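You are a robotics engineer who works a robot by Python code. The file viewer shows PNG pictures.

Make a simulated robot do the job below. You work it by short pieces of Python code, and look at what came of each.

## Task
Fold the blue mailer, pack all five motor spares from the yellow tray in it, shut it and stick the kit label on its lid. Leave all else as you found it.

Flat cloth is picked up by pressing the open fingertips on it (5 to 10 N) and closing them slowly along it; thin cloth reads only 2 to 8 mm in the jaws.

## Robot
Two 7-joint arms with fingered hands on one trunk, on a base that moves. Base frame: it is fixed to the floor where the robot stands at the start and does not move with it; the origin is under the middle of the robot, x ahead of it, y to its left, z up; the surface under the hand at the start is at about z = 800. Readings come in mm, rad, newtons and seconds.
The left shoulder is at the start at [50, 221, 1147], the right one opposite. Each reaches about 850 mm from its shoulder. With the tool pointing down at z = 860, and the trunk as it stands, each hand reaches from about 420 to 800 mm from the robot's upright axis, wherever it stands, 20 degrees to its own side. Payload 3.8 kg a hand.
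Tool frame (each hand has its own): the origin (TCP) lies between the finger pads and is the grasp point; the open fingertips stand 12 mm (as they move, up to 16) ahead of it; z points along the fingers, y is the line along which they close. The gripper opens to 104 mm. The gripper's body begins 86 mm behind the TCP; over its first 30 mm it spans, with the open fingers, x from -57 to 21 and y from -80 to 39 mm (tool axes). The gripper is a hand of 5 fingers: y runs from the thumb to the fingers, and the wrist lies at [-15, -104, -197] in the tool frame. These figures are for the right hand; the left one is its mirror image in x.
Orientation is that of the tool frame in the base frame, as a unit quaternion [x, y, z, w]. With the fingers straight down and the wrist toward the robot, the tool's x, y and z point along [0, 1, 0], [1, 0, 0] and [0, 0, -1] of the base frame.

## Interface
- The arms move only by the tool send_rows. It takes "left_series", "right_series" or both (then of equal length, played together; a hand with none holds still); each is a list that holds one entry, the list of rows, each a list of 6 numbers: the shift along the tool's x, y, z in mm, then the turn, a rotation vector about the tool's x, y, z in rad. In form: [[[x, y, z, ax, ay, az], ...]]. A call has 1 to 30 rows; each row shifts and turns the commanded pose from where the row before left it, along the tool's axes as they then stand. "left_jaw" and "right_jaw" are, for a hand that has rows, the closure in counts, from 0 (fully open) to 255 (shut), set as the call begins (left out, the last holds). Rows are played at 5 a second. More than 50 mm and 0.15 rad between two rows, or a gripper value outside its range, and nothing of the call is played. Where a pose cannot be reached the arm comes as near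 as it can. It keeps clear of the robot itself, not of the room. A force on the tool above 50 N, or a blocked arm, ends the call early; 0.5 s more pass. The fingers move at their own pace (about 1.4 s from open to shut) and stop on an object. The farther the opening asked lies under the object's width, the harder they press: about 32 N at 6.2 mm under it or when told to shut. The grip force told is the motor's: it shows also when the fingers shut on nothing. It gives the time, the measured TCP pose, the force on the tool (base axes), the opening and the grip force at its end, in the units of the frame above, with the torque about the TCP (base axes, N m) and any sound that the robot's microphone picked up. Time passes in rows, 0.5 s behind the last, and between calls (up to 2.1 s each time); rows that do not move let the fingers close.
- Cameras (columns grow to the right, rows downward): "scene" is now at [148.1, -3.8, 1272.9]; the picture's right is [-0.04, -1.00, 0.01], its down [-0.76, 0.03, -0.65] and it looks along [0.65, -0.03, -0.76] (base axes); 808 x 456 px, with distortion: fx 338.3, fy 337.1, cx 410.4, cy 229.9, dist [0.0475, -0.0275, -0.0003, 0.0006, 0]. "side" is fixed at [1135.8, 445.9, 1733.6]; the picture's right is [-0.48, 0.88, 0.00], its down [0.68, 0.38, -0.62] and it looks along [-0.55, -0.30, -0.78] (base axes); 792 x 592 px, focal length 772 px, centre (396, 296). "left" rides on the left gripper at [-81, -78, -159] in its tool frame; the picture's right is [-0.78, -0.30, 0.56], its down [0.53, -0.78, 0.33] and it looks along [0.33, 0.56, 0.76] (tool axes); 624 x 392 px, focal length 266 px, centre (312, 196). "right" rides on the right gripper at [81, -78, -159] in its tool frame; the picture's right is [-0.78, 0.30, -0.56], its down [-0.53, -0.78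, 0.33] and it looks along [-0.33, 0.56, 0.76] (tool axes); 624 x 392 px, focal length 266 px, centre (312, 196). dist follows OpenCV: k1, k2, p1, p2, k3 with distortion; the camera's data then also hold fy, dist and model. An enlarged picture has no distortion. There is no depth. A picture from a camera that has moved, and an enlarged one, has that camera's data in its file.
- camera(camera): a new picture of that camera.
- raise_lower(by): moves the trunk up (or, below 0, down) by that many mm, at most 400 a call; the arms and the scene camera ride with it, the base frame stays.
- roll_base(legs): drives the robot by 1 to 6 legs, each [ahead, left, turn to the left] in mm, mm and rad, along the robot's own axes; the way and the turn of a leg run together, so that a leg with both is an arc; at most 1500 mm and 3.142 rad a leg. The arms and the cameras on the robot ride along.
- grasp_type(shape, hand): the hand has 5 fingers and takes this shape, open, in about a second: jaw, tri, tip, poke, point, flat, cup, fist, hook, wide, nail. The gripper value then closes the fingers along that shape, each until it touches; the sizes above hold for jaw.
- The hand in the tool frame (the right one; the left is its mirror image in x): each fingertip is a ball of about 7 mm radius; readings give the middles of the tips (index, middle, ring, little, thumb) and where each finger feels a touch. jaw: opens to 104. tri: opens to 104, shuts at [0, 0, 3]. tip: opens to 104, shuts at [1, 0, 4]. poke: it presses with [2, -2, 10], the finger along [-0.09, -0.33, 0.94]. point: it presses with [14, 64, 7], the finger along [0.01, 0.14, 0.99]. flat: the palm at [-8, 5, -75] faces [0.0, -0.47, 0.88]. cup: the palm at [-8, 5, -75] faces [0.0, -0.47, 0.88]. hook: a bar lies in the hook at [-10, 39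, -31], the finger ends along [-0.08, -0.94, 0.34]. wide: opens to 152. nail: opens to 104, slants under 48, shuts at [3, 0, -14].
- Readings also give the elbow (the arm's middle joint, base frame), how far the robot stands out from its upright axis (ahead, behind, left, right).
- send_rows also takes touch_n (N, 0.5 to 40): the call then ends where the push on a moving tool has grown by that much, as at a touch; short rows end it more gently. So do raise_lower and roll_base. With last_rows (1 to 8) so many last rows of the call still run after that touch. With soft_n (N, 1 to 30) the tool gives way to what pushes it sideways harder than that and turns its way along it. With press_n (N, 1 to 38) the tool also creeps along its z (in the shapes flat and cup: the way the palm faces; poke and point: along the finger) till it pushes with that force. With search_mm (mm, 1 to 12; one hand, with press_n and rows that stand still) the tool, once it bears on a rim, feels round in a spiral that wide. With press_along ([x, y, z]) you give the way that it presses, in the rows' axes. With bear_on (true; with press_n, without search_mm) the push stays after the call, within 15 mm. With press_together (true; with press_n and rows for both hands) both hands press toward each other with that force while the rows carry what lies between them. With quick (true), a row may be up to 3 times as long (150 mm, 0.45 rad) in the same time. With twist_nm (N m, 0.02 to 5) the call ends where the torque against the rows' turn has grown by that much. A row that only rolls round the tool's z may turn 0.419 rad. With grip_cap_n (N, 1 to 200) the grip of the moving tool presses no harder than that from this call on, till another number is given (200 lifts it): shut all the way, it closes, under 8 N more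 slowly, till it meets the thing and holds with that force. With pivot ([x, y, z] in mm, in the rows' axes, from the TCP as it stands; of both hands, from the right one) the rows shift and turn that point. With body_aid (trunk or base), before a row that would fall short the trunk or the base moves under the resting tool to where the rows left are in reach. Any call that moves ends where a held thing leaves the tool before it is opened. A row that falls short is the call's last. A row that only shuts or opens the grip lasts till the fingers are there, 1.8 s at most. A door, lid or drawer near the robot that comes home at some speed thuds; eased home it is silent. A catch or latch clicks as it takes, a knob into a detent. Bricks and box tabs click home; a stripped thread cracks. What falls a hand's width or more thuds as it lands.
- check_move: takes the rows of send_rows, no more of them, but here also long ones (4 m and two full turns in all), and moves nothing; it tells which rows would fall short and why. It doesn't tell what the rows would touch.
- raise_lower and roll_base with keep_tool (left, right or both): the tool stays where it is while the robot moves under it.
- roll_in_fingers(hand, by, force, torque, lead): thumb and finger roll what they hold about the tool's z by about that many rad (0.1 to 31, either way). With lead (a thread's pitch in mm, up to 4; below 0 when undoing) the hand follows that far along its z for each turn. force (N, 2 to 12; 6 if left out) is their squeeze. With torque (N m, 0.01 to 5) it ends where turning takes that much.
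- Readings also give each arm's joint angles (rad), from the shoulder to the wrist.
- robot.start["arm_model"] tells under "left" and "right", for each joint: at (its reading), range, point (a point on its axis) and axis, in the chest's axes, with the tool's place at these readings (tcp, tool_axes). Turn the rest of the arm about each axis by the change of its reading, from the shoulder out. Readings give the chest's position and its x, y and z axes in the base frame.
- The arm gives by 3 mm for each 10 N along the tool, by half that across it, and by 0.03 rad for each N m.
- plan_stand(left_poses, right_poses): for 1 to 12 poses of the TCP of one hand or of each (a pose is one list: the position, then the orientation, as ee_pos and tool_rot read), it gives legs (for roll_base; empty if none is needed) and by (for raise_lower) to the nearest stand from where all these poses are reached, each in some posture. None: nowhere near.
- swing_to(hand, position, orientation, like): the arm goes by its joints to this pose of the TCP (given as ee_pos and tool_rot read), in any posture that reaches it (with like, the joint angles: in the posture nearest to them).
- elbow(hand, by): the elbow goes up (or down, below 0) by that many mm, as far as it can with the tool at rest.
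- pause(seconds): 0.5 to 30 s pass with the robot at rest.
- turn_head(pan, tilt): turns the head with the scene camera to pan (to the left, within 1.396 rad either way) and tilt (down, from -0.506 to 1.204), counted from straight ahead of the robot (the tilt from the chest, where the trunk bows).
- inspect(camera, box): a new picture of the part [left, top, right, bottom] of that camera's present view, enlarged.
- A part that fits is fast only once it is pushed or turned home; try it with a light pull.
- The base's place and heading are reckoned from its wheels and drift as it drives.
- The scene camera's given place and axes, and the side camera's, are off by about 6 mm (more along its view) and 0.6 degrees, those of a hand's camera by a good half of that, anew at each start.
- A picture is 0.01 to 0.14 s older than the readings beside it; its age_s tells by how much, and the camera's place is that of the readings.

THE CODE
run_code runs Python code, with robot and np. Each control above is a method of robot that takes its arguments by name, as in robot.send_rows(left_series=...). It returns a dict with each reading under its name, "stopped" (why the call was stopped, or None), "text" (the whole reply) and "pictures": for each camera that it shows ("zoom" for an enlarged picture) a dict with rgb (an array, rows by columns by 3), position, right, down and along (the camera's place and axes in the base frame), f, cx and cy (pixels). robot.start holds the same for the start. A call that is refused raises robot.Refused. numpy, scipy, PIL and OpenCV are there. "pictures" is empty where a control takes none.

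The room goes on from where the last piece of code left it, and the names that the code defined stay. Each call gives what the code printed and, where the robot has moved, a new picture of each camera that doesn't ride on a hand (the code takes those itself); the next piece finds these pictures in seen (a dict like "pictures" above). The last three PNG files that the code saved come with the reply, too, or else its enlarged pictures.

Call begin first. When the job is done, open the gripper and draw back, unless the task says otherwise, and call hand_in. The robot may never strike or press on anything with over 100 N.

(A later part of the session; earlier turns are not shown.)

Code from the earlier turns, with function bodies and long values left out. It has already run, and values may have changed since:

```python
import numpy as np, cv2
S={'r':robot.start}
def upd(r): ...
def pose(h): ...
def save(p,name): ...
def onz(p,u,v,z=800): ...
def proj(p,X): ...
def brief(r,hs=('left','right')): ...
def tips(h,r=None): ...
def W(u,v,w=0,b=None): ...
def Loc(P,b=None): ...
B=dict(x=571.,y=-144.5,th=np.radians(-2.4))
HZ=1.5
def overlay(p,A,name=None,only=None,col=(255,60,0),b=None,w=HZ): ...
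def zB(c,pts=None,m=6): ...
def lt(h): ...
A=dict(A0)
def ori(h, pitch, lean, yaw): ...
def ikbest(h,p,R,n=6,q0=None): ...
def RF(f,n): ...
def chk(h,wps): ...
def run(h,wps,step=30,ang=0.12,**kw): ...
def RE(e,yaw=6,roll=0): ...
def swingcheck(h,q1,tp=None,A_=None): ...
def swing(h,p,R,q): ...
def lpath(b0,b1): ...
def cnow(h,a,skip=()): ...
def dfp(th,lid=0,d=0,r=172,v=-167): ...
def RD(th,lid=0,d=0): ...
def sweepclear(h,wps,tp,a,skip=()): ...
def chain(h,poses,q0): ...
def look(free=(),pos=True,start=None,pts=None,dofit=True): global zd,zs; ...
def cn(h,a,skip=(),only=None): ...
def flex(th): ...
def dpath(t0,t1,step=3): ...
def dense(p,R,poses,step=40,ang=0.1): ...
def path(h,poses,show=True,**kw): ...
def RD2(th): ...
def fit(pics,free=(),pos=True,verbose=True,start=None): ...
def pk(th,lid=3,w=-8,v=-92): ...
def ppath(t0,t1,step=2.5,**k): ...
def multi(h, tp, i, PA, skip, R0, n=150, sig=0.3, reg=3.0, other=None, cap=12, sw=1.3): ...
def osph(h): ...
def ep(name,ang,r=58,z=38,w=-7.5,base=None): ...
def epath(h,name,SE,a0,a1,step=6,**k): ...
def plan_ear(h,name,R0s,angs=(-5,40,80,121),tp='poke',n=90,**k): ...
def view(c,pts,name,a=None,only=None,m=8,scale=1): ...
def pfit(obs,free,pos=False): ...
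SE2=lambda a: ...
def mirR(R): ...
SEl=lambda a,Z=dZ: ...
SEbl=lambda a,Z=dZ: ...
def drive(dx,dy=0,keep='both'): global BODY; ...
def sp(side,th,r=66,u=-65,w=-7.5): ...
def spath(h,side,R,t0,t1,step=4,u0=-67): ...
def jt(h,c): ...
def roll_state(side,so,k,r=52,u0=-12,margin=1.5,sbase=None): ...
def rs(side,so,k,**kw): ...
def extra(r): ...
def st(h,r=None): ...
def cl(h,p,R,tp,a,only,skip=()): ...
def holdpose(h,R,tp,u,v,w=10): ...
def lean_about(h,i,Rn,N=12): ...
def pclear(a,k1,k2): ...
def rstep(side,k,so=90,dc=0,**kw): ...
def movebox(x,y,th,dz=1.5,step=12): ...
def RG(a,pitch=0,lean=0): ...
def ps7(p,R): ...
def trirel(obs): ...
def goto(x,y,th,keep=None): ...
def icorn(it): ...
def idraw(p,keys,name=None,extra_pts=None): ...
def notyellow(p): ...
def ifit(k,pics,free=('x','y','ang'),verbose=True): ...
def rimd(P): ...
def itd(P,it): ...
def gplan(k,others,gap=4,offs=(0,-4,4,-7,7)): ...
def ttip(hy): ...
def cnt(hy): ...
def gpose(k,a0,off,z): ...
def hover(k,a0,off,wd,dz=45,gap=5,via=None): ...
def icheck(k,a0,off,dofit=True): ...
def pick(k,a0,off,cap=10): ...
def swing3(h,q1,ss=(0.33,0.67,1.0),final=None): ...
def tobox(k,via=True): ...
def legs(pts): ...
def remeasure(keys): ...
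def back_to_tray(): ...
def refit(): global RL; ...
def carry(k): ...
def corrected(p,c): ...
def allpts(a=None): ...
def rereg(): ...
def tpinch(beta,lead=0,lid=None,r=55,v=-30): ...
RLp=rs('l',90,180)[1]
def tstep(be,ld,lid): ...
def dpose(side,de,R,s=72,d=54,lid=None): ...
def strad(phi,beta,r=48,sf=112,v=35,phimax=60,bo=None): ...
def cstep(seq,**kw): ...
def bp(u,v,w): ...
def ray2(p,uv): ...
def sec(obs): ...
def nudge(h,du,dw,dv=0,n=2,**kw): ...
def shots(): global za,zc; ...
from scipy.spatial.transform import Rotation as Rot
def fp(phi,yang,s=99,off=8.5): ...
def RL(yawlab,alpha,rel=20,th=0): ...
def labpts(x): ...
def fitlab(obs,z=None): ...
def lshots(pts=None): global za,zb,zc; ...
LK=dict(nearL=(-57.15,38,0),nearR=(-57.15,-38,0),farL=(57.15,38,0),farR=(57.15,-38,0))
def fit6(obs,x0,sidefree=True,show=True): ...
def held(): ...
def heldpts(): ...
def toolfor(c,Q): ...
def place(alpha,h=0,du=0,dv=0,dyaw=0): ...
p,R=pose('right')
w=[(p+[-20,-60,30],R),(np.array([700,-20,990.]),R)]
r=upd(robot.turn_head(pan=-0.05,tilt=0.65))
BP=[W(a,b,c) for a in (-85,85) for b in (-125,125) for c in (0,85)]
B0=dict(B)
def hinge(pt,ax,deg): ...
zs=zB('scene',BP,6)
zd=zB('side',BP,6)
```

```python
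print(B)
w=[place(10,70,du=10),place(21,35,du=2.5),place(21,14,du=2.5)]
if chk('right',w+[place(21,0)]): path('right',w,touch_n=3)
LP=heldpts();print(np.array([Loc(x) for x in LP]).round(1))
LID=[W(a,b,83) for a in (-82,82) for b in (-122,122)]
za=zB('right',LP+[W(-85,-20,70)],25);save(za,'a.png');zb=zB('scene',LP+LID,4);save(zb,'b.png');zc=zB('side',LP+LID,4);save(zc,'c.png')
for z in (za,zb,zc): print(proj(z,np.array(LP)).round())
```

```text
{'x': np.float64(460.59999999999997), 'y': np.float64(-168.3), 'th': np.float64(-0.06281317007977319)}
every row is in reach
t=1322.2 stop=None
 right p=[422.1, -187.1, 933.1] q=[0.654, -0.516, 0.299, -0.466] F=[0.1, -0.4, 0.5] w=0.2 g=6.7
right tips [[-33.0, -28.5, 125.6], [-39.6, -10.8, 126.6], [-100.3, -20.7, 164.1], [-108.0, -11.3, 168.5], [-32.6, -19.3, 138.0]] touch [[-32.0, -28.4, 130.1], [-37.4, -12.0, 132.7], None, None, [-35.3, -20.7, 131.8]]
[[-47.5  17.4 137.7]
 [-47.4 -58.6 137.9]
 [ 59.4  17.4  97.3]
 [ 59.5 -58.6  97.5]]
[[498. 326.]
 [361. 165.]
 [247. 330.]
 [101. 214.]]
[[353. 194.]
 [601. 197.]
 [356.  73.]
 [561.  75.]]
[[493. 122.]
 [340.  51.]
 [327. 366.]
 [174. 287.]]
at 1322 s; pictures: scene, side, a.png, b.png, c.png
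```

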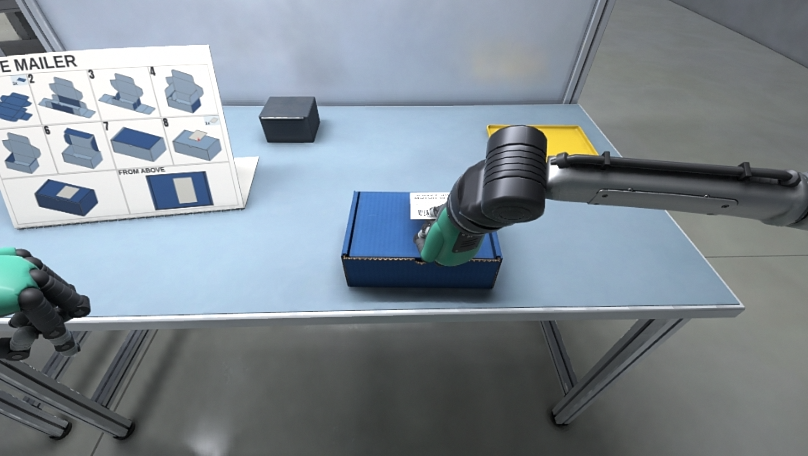

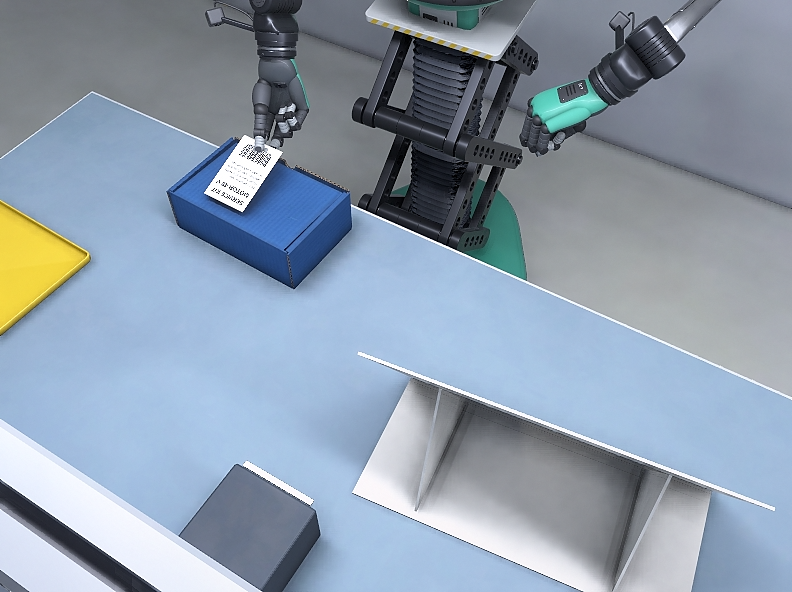

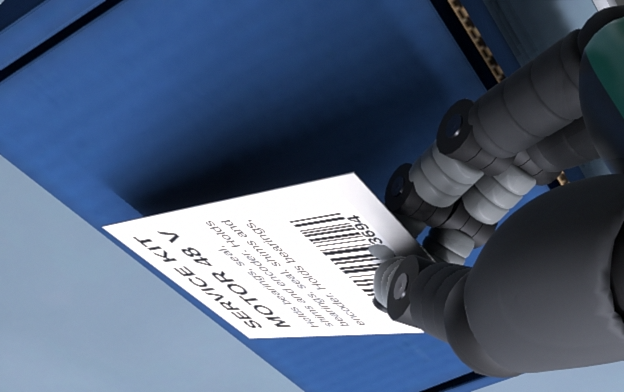

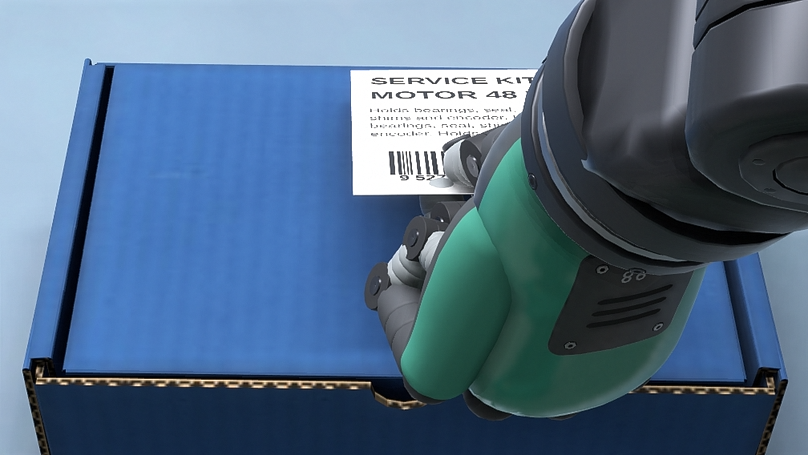

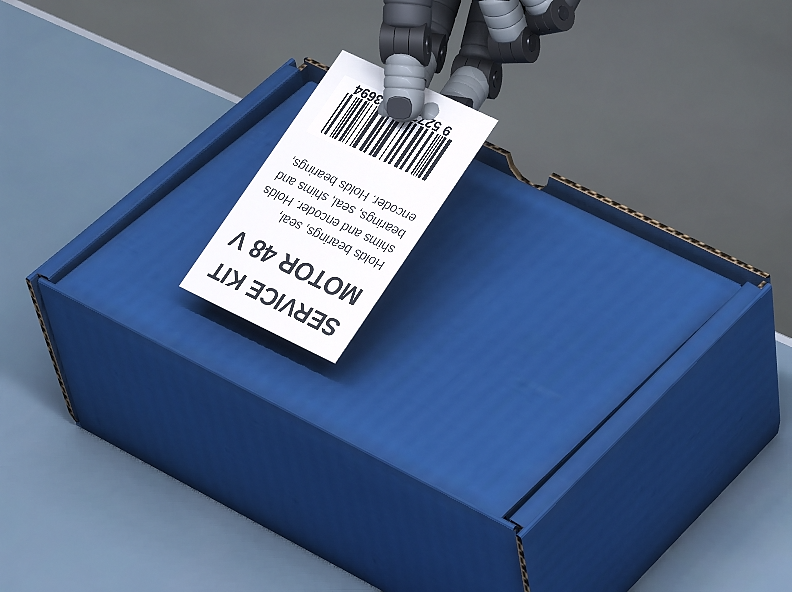

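```python
oA=[(za,'nearR',(354,172)),(za,'farR',(103,226)),(za,'farL',(250,338))]
oB=[(zb,'nearL',(353,194)),(zb,'farL',(350,70))]
oC=[(zc,'nearL',(499,120)),(zc,'nearR',(342,50)),(zc,'farL',(336,363)),(zc,'farR',(179,286))]
c0,_=held()
for o,sf in [(oA+oB,True),(oA+oB+oC,True),(oB+oC,False),(oA+oB+oC,False)]:
    c,Q=fit6(o,c0,sf);print('    ',np.array([Loc(c+Q.apply(v)) for v in LK.values()]).round(1).tolist())
print('lid scene',[Loc(onz(zb,*uv,z)).round(1).tolist() for uv,z in [((114,66),884),((65,373),880),((745,380),880)]])
print('lid side',[Loc(onz(zc,*uv,z)).round(1).tolist() for uv,z in [((311,82),880),((50,281),884),((506,519),884)]])
print('lid hand',[Loc(onz(za,*uv,z)).round(1).tolist() for uv,z in [((0,155),884),((305,391),884),((0,82),884),((122,0),882),((428,0),880),((505,100),880)]])
```

```text
[ 466.1 -187.9  919.1] ypr [-2.18 20.24 -0.68] sideoff [0. 0.] res 0.47
     [[-48.0, 17.4, 138.4], [-45.8, -58.6, 139.3], [59.2, 20.0, 98.9], [61.4, -55.9, 99.7]]
[ 466.2 -187.9  918.9] ypr [-2.36 20.03 -0.77] sideoff [-1.7  0.9] res 0.53
     [[-47.9, 17.7, 138.0], [-45.9, -58.3, 138.9], [59.5, 20.0, 98.8], [61.5, -56.0, 99.8]]
[ 464.4 -187.5  918.8] ypr [-2.62 20.08  0.13] sideoff [-0.  0.] res 0.57
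     [[-49.3, 18.2, 138.5], [-48.1, -57.8, 138.3], [58.0, 20.0, 99.2], [59.3, -56.0, 99.1]]
[ 465.2 -187.5  919.3] ypr [-2.43 20.05 -0.68] sideoff [-0.  0.] res 1.14
     [[-48.8, 18.1, 138.5], [-46.9, -57.9, 139.3], [58.6, 20.3, 99.3], [60.4, -55.7, 100.1]]
lid scene [[77.1, 110.7, 84.0], [-72.8, 109.2, 80.0], [-71.1, -109.6, 80.0]]
lid side [[-74.4, -108.2, 80.0], [74.0, -113.0, 84.0], [74.9, 112.3, 84.0]]
lid hand [[80.9, -89.2, 84.0], [80.0, 81.9, 84.0], [56.5, -108.6, 84.0], [5.1, -108.9, 82.0], [-70.6, -62.2, 80.0], [-74.6, -17.8, 80.0]]
at 1322 s; pictures: none, as the robot has not moved
```

```python
c,Q=fit6(oA+oB+oC,c0,False);p,R=pose('right');cT=R.inv().apply(c-p);QT=R.inv()*Q
def lp(u,v,w,Rl=None):
    Rl=Rl or RLp;return W(u,v,w+7)-Rl.apply([-2.2,1.5,3.3]),Rl
RLp=ori('left',10,0,15)
print(RLp.apply([0.09,-0.33,0.94]).round(2))
wl=[(np.array([360,130,975.]),ori('left',8,0,28)),lp(52,70,150),lp(52,-20,135)]
if chk('left',wl+[lp(52,-20,84)]): path('left',wl,touch_n=5)
path('right',[place(20,4,du=2)],touch_n=3)
LP=heldpts();print(np.array([Loc(x) for x in LP]).round(1))
def pshots():
    global za,zb,zc
    za=zB('right',LP+[W(-85,-20,70)],25);save(za,'a.png');zb=zB('left',LP+[W(-85,-20,70),W(-85,-20,140)],10);save(zb,'b.png');zc=zB('side',LP+LID,4);save(zc,'c.png')
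pshots()
```

```text
[ 465.2 -187.5  919.3] ypr [-2.43 20.05 -0.68] sideoff [-0.  0.] res 1.14
[ 0.06  0.18 -0.98]
every row is in reach
t=1343.4 stop=None
 left p=[513.8, -189.9, 944.2] q=[0.992, 0.098, 0.01, 0.085] F=[1.5, 0.1, -0.1] w=0.0 g=0.0
left tips [[52.5, -21.1, 141.6], [60.1, -5.4, 189.9], [74.4, 4.1, 196.8], [85.6, 9.6, 203.0], [45.4, -10.0, 184.1]] touch None
t=1344.4 stop=None
 right p=[422.4, -185.8, 919.8] q=[0.646, -0.524, 0.302, -0.465] F=[0.0, -0.4, 1.0] w=0.2 g=6.6
right tips [[-33.0, -27.2, 112.2], [-38.5, -9.8, 114.0], [-100.1, -18.2, 150.8], [-107.5, -8.7, 155.3], [-32.4, -18.1, 124.7]] touch [[-31.4, -26.9, 117.0], [-37.5, -10.3, 119.6], None, None, [-34.7, -19.3, 118.5]]
[[-47.7  19.6 125.5]
 [-47.5 -56.4 125.7]
 [ 59.7  19.7  86.3]
 [ 59.9 -56.3  86.5]]
at 1344 s; pictures: scene, side, a.png, b.png, c.png
```

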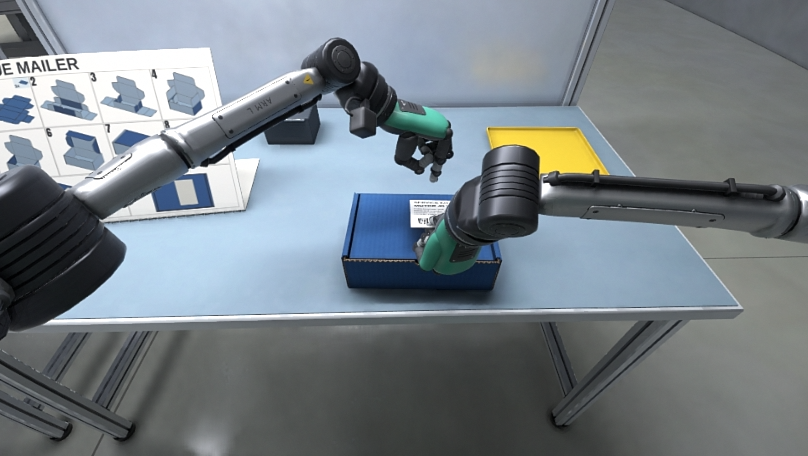

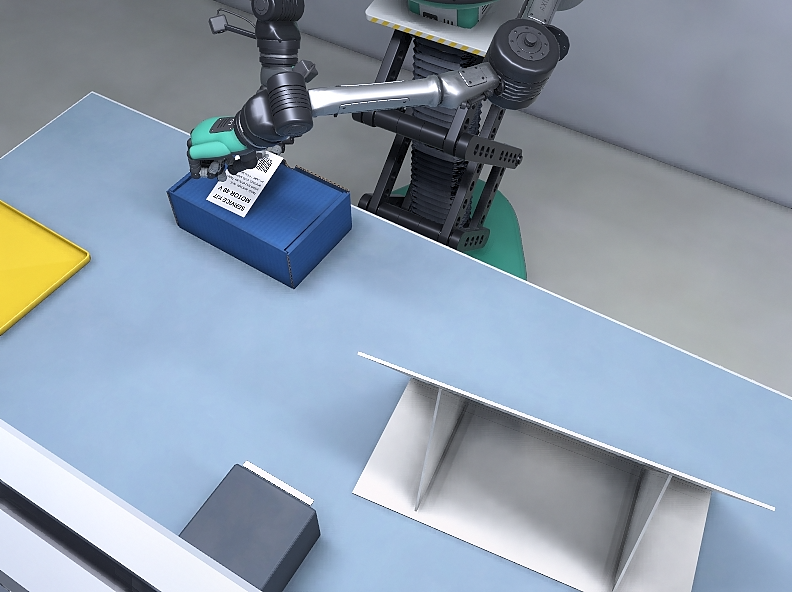

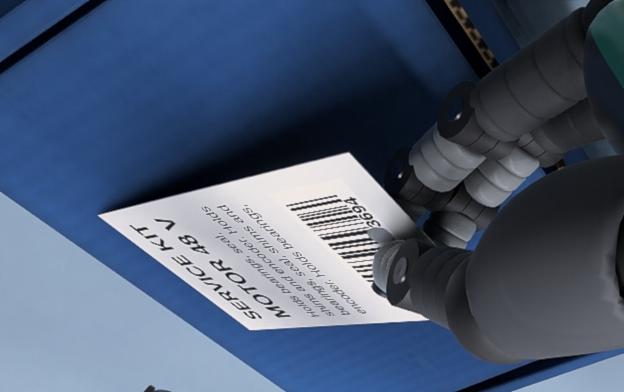

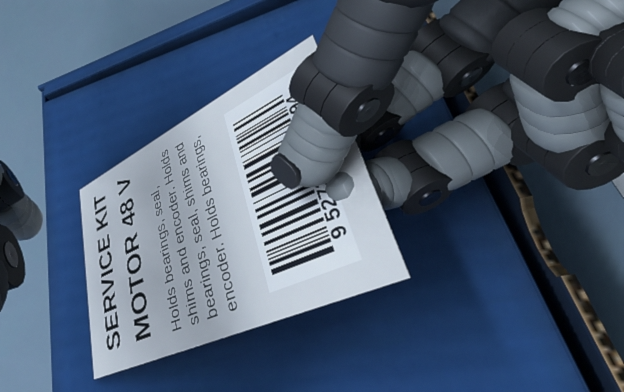

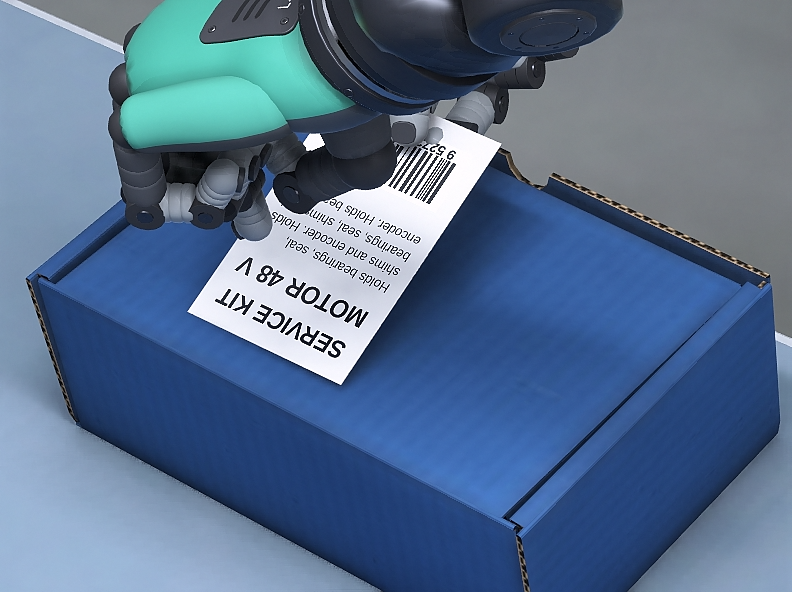

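```python
oA=[(za,'nearR',(349,152)),(za,'farR',(98,215)),(za,'farL',(250,330))]
oB=[(zb,'nearL',(410,278)),(zb,'farL',(94,379)),(zb,'farR',(80,189)),(zb,'nearR',(313,35))]
oC=[(zc,'nearL',(502,144)),(zc,'farL',(341,385)),(zc,'farR',(188,311))]
c0,_=held()
for o,sf in [(oB,True),(oA+oB,True),(oA+oB+oC,False)]:
    c,Q=fit6(o,c0,sf);print('    ',np.array([Loc(c+Q.apply(v)) for v in LK.values()]).round(1).tolist())
print('lid left',[Loc(onz(zb,*uv,z)).round(1).tolist() for uv,z in [((46,101),884),((53,390),884),((265,12),881),((590,390),880),((485,178),880)]])
print('lid hand',[Loc(onz(za,*uv,z)).round(1).tolist() for uv,z in [((0,193),884),((282,391),884),((0,75),884),((112,0),882)]])
```

```text
[ 468.  -186.6  902.9] ypr [-2.1  20.01  1.25] sideoff [0. 0.] res 0.16
     [[-45.9, 18.8, 123.2], [-44.4, -57.2, 121.6], [61.5, 21.6, 84.1], [62.9, -54.4, 82.5]]
[ 467.7 -186.3  903.6] ypr [-1.96 19.82  1.63] sideoff [0. 0.] res 0.37
     [[-46.2, 18.9, 124.0], [-44.8, -57.0, 122.0], [61.3, 22.0, 85.3], [62.7, -54.0, 83.2]]
[ 466.3 -186.2  905.9] ypr [-2.11 19.97  1.84] sideoff [-0. -0.] res 2.08
     [[-47.5, 19.1, 126.6], [-46.3, -56.9, 124.3], [59.9, 21.8, 87.5], [61.1, -54.1, 85.2]]
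lid left [[77.6, -106.5, 84.0], [79.2, 23.5, 84.0], [-28.0, -107.1, 81.0], [-70.5, 38.9, 80.0], [-70.4, -17.8, 80.0]]
lid hand [[80.6, -78.8, 84.0], [80.8, 66.4, 84.0], [41.5, -108.8, 84.0], [-1.6, -108.1, 82.0]]
at 1344 s; pictures: none, as the robot has not moved
```

```python
c,Q=fit6(oA+oB+oC,c0,False);p,R=pose('right');cT=R.inv().apply(c-p);QT=R.inv()*Q
path('right',[place(19,4.5,du=0.5,dv=1,dyaw=-0.4)],touch_n=3)
LP=heldpts();print(np.array([Loc(x) for x in LP]).round(1))
pshots()
```

```text
[ 466.3 -186.2  905.9] ypr [-2.11 19.97  1.84] sideoff [-0. -0.] res 2.08
t=1345.1 stop=None
 right p=[418.5, -185.2, 918.9] q=[0.643, -0.525, 0.318, -0.458] F=[0.0, -0.2, 0.5] w=0.2 g=7.1
right tips [[-37.0, -27.1, 111.5], [-42.1, -9.5, 112.8], [-104.4, -15.7, 148.9], [-111.7, -6.0, 153.0], [-36.3, -17.8, 123.8]] touch [[-34.7, -26.6, 115.3], [-41.3, -9.6, 118.4], None, None, [-38.2, -18.4, 118.4]]
[[-50.6  19.8 124.7]
 [-51.2 -56.2 124. ]
 [ 57.4  19.2  87.3]
 [ 56.8 -56.8  86.6]]
at 1345 s; pictures: scene, side, a.png, b.png, c.png
```

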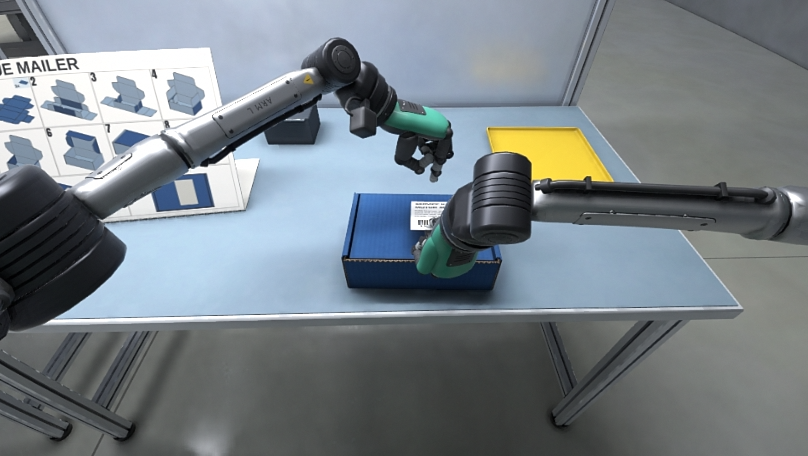

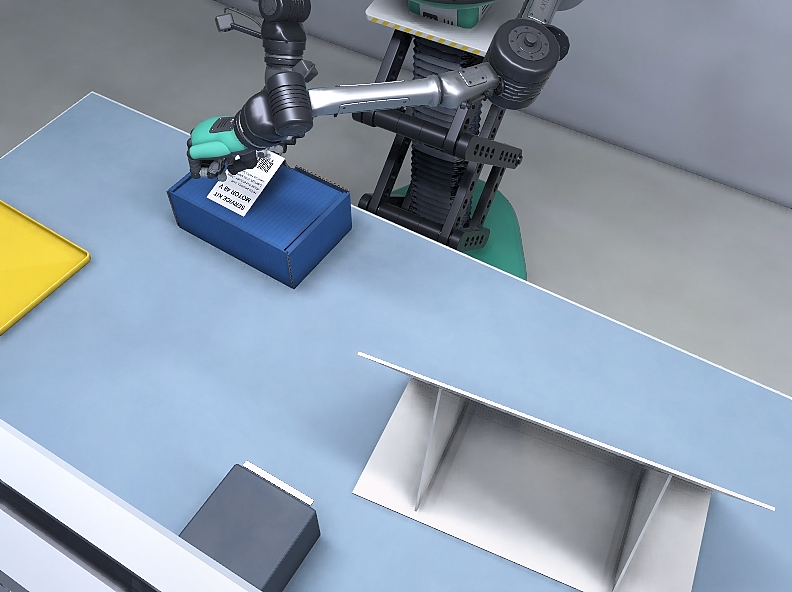

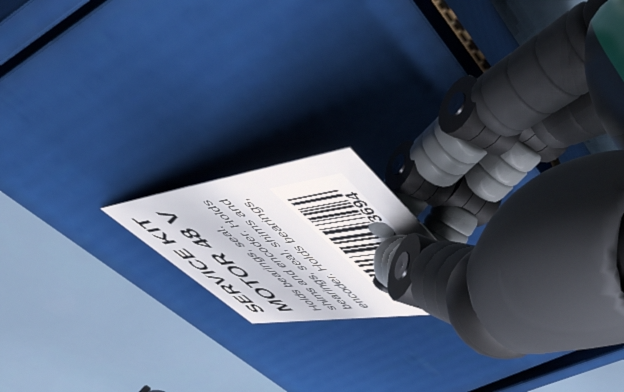

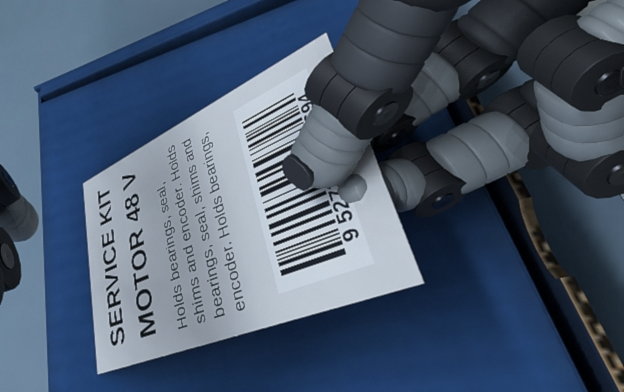

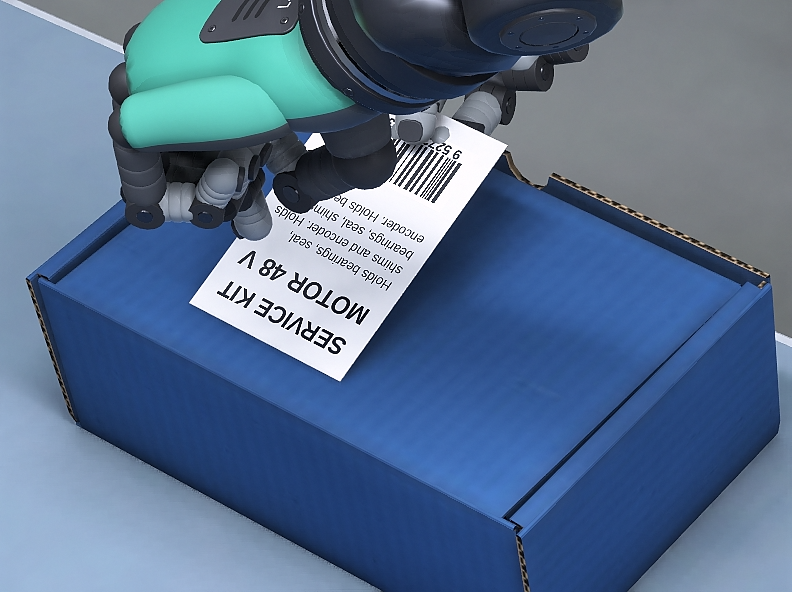

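```python
r=path('right',[place(17.5,3,du=1,dv=1,dyaw=-0.4),place(16,0.7,du=1,dv=1,dyaw=-0.4)],touch_n=2.5)
LP=heldpts();print(np.array([Loc(x) for x in LP]).round(1))
r=path('left',[lp(51,-19,95)],touch_n=3)
r=nudge('left',0,-12,n=12,touch_n=1.5);lt('left');st('right')
pshots()
```

```text
t=1346.0 stop=None
 right p=[418.3, -185.0, 912.0] q=[0.638, -0.511, 0.338, -0.467] F=[0.7, 0.0, -0.7] w=0.2 g=6.9
right tips [[-36.8, -27.0, 104.9], [-42.0, -9.4, 105.8], [-106.1, -15.3, 138.6], [-113.6, -5.5, 142.2], [-36.8, -17.5, 117.1]] touch [[-35.3, -25.8, 109.2], [-41.4, -10.8, 111.4], None, None, [-38.5, -18.5, 111.7]]
[[-51.1  20.  116.8]
 [-51.7 -56.  117. ]
 [ 58.7  19.1  85.1]
 [ 58.1 -56.9  85.2]]
t=1348.0 stop=None
 left p=[512.0, -186.5, 903.3] q=[0.991, 0.099, 0.005, 0.089] F=[-0.3, -0.5, -0.5] w=0.0 g=0.2
left tips [[50.5, -17.8, 100.8], [58.5, -1.7, 148.9], [72.8, 7.9, 155.5], [84.0, 13.5, 161.5], [43.7, -6.4, 143.2]] touch None
  > stopped in row 9 (left hand): the force on the tool changed by as much as was asked; the commanded pose now lies on the row's line, as far along as the tool got
left [ 53.1 -15.3  97.8] F [0.6, -0.6, 0.7] w 0.0 g 0.0 [0] stopped in row 9 (left hand): the force on the tool changed by as much as was asked; the commanded pose now lies on the row's line, as far along as the tool got []
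left tips [[51.1, -18.2, 95.3], [59.1, -2.0, 143.4], [73.4, 7.5, 150.0], [84.6, 13.2, 156.0], [44.4, -6.7, 137.7]] touch [[50.0, -22.3, 87.6], None, None, None, None]
right [-41.4 -19.3 112. ] F [-1.3, 0.5, 1.4] w 0.2 g 7.0 [0, 1, 4] stopped in row 9 (left hand): the force on the tool changed by as much as was asked; the commanded pose now lies on the row's line, as far along as the tool got []
at 1350 s; pictures: scene, side, a.png, b.png, c.png
```

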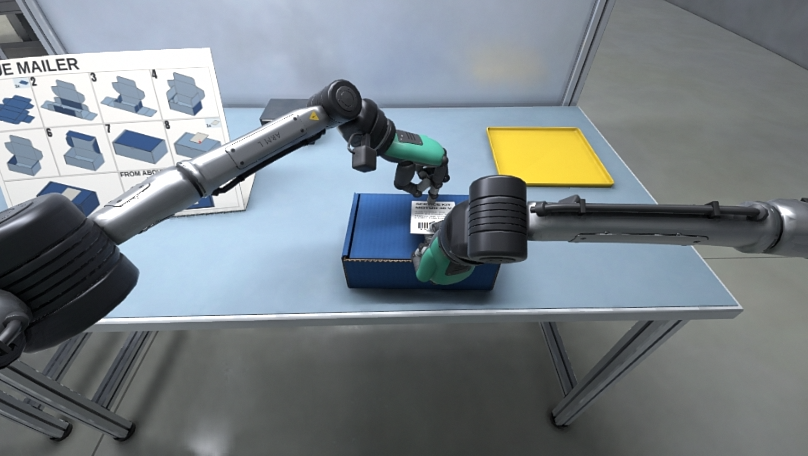

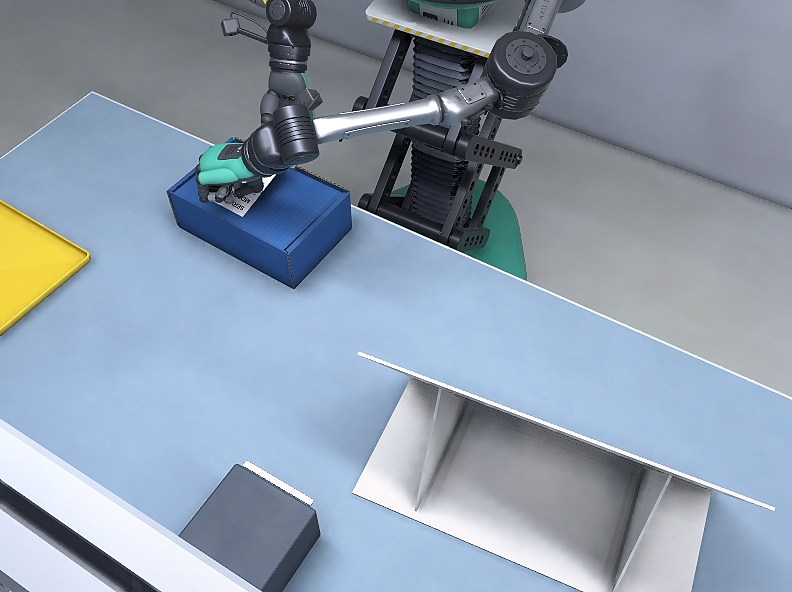

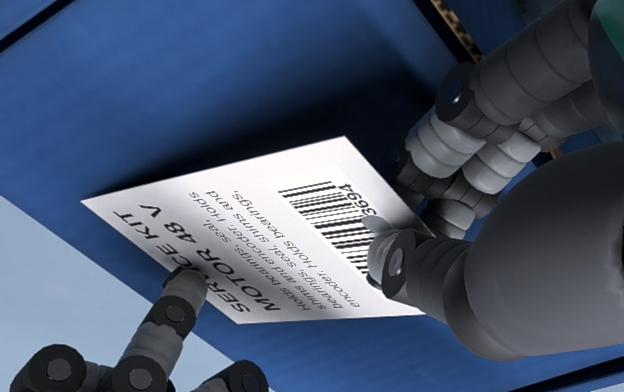

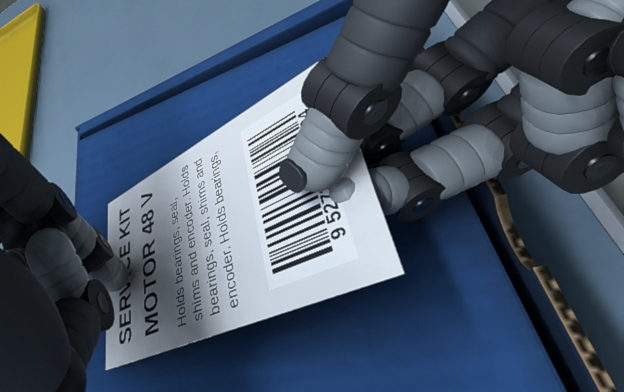

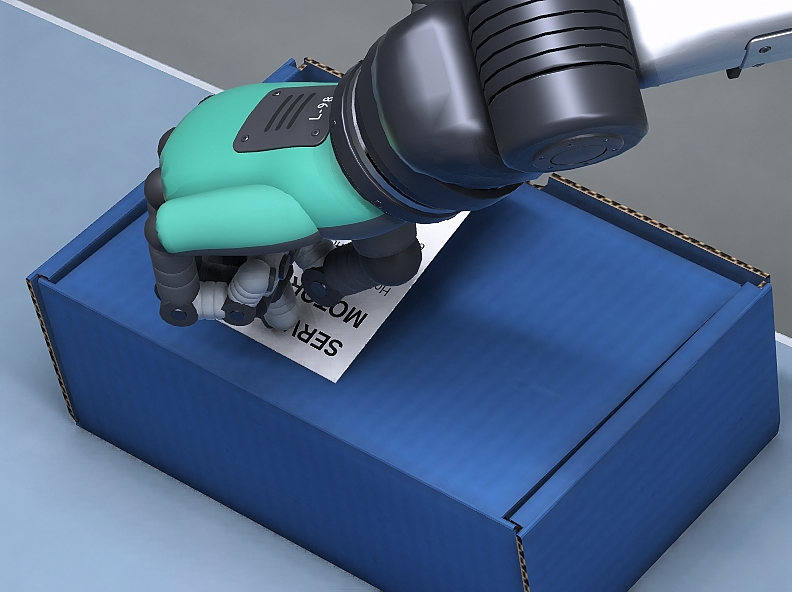

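```python
def pdown(h,N,n=5,bear=False):
    p,R=pose(h);a=[float(x) for x in R.inv().apply([0,0,-1])]
    r=upd(robot.send_rows(**{h+'_series':[[[0]*6]*n]},press_n=N,press_along=a,**({'bear_on':True} if bear else {})));extra(r)
    print(h,'tip',Loc(np.array(tips(h))[0]).round(1),'F',r.get(h+'_mean force'),r[h+'_wrist_force'],r['stopped']);return r
r=pdown('left',3,6,True);st('right')
p,R=pose('right')
r=upd(robot.send_rows(right_series=[[[0,-1.0,0,0,0,0]]*2+[[0]*6]*2],right_jaw=232));extra(r);st('right');lt('right');st('left')
pshots()
```

```text
left tip [ 49.8 -17.7  93.7] F [0.43, -0.19, 2.38] [0.6, -0.4, 3.9] None
right [-41.4 -19.3 112. ] F [-1.1, -0.2, 0.2] w 0.2 g 6.8 [0, 1, 4]  []
right [-41.  -19.8 116.8] F [0.8, -1.2, 5.9] w 7.0 g 0.1 [1]  []
right tips [[-38.7, -27.9, 104.4], [-43.6, -10.9, 105.7], [-106.1, -15.7, 143.1], [-113.6, -5.9, 146.6], [-34.4, -18.0, 127.6]] touch [None, [-78.8, -23.4, 82.3], None, None, None]
left [ 51.7 -16.4  97. ] F [0.4, 0.1, 2.8] w 0.0 g 0.0 [0]  []
at 1354 s; pictures: scene, side, a.png, b.png, c.png
```

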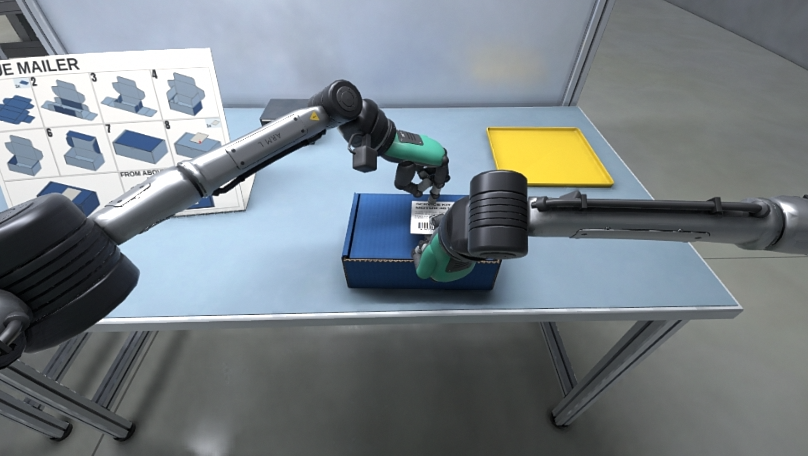

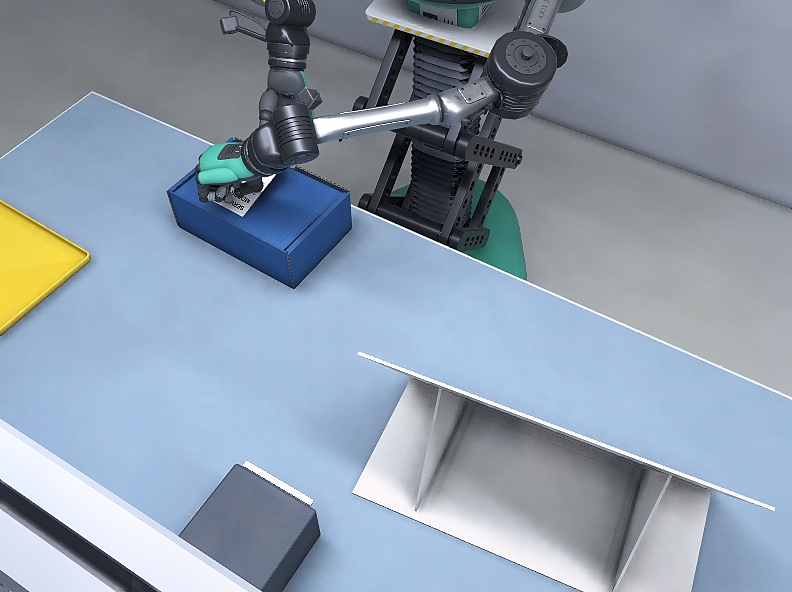

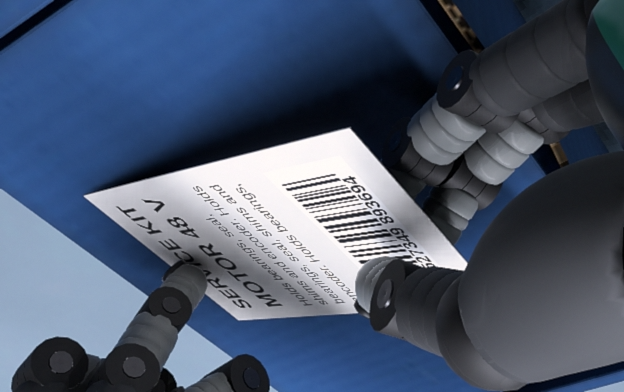

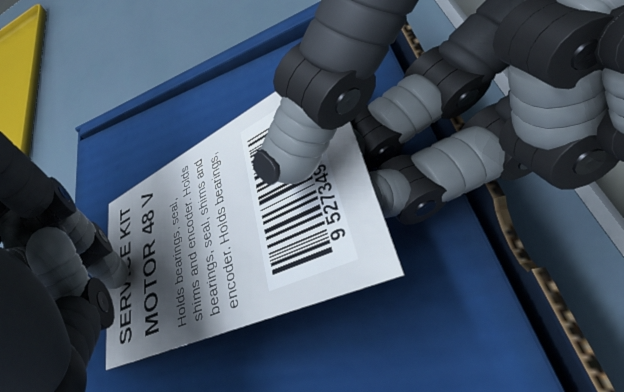

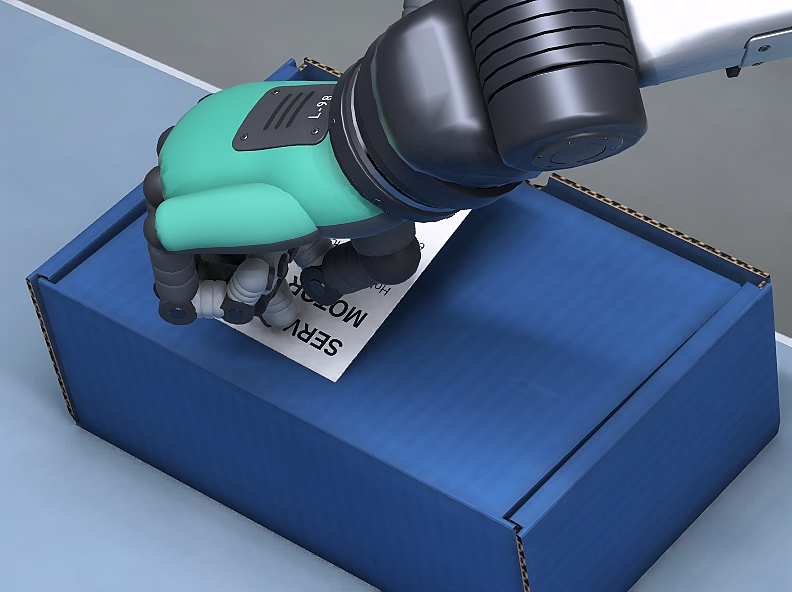

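```python
r=nudge('right',-0.5,4.5,n=2);lt('right')
r=nudge('right',-12,2.5,n=4,touch_n=4);lt('right');st('left')
pshots()
```

```text
right [-42.2 -19.3 117.9] F [-0.1, 0.4, 0.1] w 8.8 g 0.1 []  []
right tips [[-39.8, -27.6, 105.0], [-46.3, -10.1, 102.7], [-107.2, -15.2, 144.2], [-114.7, -5.3, 147.7], [-35.5, -17.5, 128.7]] touch None
right [-54.7 -21.1 121.9] F [-0.4, -0.9, 0.2] w 7.8 g 0.0 []  []
right tips [[-52.3, -29.4, 109.0], [-57.1, -12.2, 110.8], [-119.7, -16.9, 148.2], [-127.3, -7.1, 151.7], [-48.0, -19.3, 132.7]] touch None
left [ 51.8 -17.2  94.3] F [0.6, 0.2, 4.3] w 0.0 g 0.0 [0]  []
at 1356 s; pictures: scene, side, a.png, b.png, c.png
```

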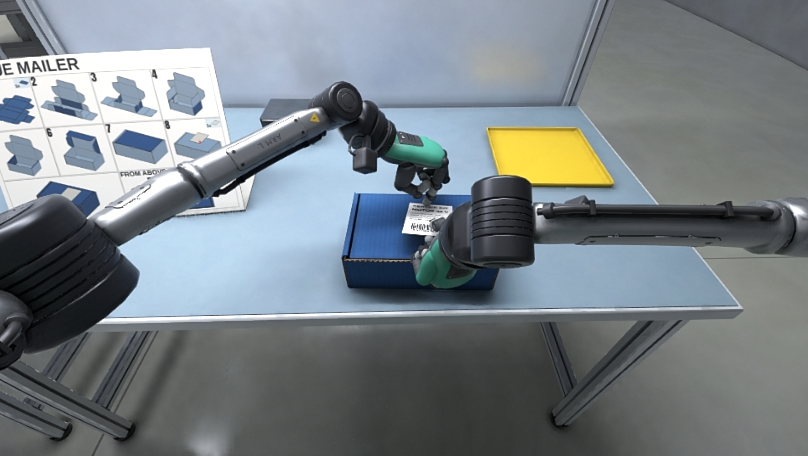

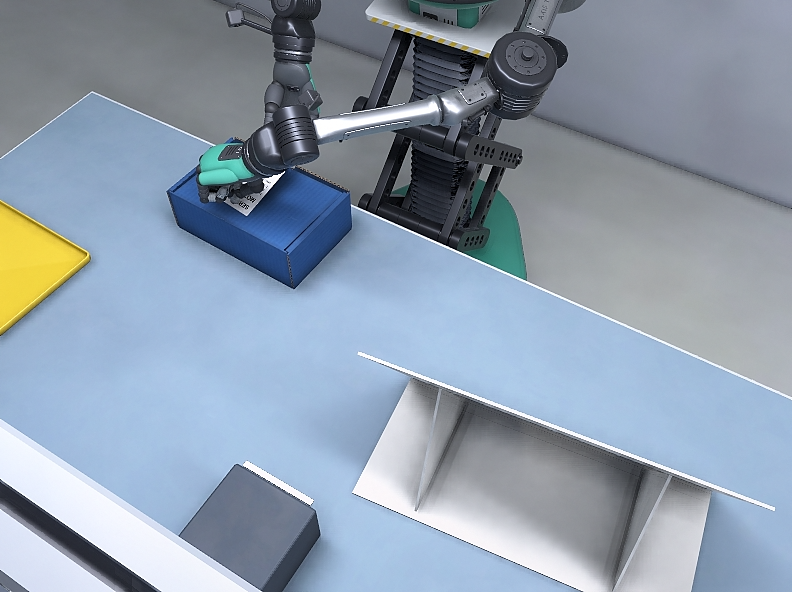

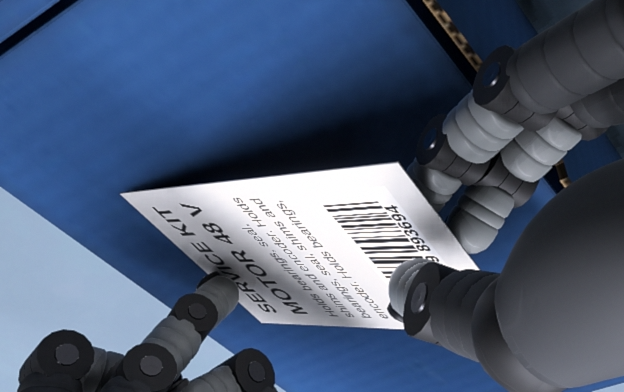

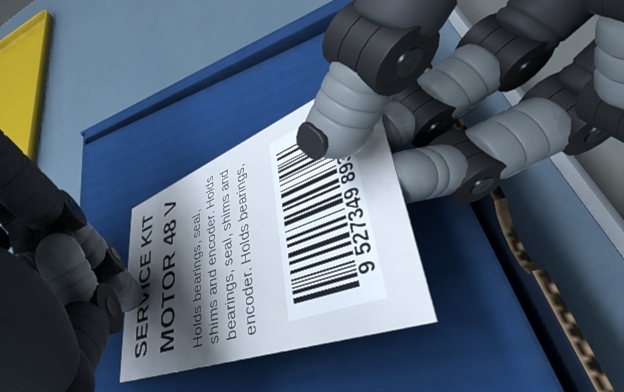

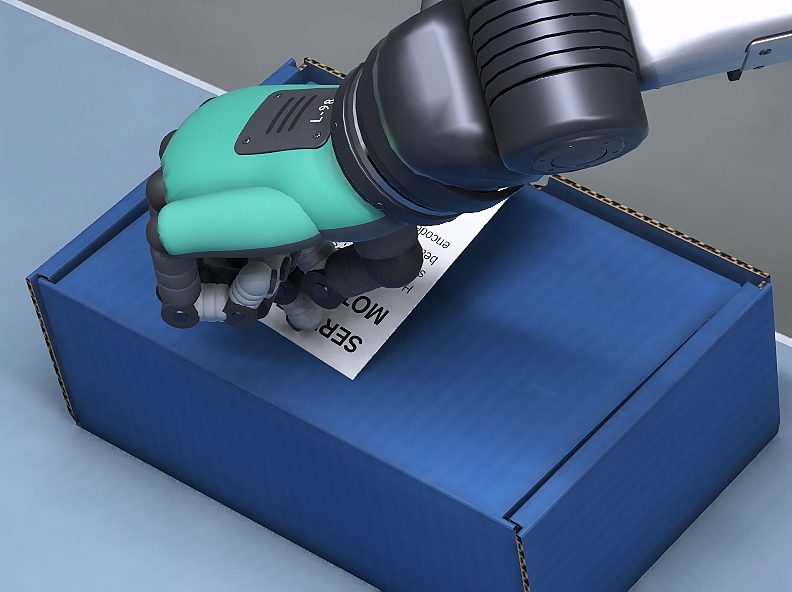

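```python
lt('left');print(S['r']['left_fingertips'])
oA=[(za,'nearR',(398,162)),(za,'farR',(120,193)),(za,'farL',(261,323))]
oB=[(zb,'nearL',(438,322)),(zb,'farL',(120,381)),(zb,'farR',(132,208))]
oC=[(zc,'farL',(353,379))]
for o,sf in [(oA,True),(oB,True),(oA+oB,True),(oA+oB+oC,False)]:
    c,Q=fit6(o,c0,sf);print('    ',np.array([Loc(c+Q.apply(v)) for v in LK.values()]).round(1).tolist())
print('lid left',[Loc(onz(zb,*uv,z)).round(1).tolist() for uv,z in [((85,139),884),((590,390),880),((470,205),880)]])
```

```text
left tips [[44.9, -9.9, 93.7], [57.7, -3.8, 139.8], [72.1, 5.7, 146.5], [83.3, 11.3, 152.5], [43.0, -8.5, 134.2]] touch [[43.7, -11.5, 86.5], None, None, None, None]
[[-4.8, -8.8, -1.0], [8.9, -3.0, -46.9], [25.2, -7.2, -54.5], [37.4, -8.6, -61.0], [-6.5, -3.3, -41.1]]
[ 457.1 -180.2  901.8] ypr [-8.7  17.77  0.7 ] sideoff [0. 0.] res 0.0
     [[-53.4, 30.6, 119.7], [-60.5, -45.1, 118.8], [55.0, 20.9, 84.8], [48.0, -54.8, 83.9]]
[ 457.4 -179.4  899.3] ypr [-8.95 17.39 -0.13] sideoff [0. 0.] res 0.0
     [[-53.2, 31.7, 116.3], [-60.3, -44.0, 116.5], [55.4, 21.5, 82.2], [48.3, -54.2, 82.3]]
[ 457.6 -179.3  900.4] ypr [-8.84 17.54  0.17] sideoff [0. 0.] res 0.77
     [[-53.1, 31.6, 117.7], [-60.1, -44.1, 117.5], [55.5, 21.7, 83.3], [48.5, -54.0, 83.1]]
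[ 456.5 -179.4  901.9] ypr [-8.59 17.74  0.77] sideoff [-0.  0.] res 2.16
     [[-54.1, 31.2, 119.8], [-61.1, -44.5, 118.8], [54.3, 21.7, 84.9], [47.4, -53.9, 84.0]]
lid left [[77.9, -110.4, 84.0], [-75.4, 41.5, 80.0], [-70.5, -10.9, 80.0]]
at 1356 s; pictures: none, as the robot has not moved
```

```python
r=nudge('right',7,-2.5,dv=0,n=4,touch_n=4);lt('right')
r=upd(robot.send_rows(right_series=[[[0,1.0,0,0,0,0]]*3+[[0]*6]*2],right_jaw=255,grip_cap_n=7));extra(r);st('right');lt('right')
r=nudge('left',0,8,n=3);r=nudge('left',0,32,n=2)
pshots()
```

```text
right [-47.4 -20.1 119.8] F [-0.6, 0.2, -0.2] w 7.8 g 0.0 []  []
right tips [[-45.0, -28.4, 106.9], [-49.9, -11.2, 108.7], [-112.5, -16.0, 146.1], [-120.0, -6.2, 149.6], [-40.8, -18.3, 130.6]] touch None
right [-47.5 -19.5 115.9] F [0.6, 0.0, -0.1] w 0.0 g 7.2 [0, 1, 4]  []
right tips [[-42.3, -26.4, 109.4], [-48.3, -10.4, 111.0], [-108.5, -14.8, 144.9], [-117.4, -5.6, 147.6], [-42.5, -18.7, 121.5]] touch [[-40.8, -26.5, 115.4], [-47.1, -9.2, 117.0], None, None, [-44.5, -17.4, 117.1]]
left [ 52.1 -16.7 101.1] F [0.1, 0.1, -1.0] w 0.0 g 0.1 []  []
left [ 50.8 -17.1 132.5] F [0.8, 0.1, -0.2] w 0.0 g 0.0 []  []
at 1361 s; pictures: scene, side, a.png, b.png, c.png
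```

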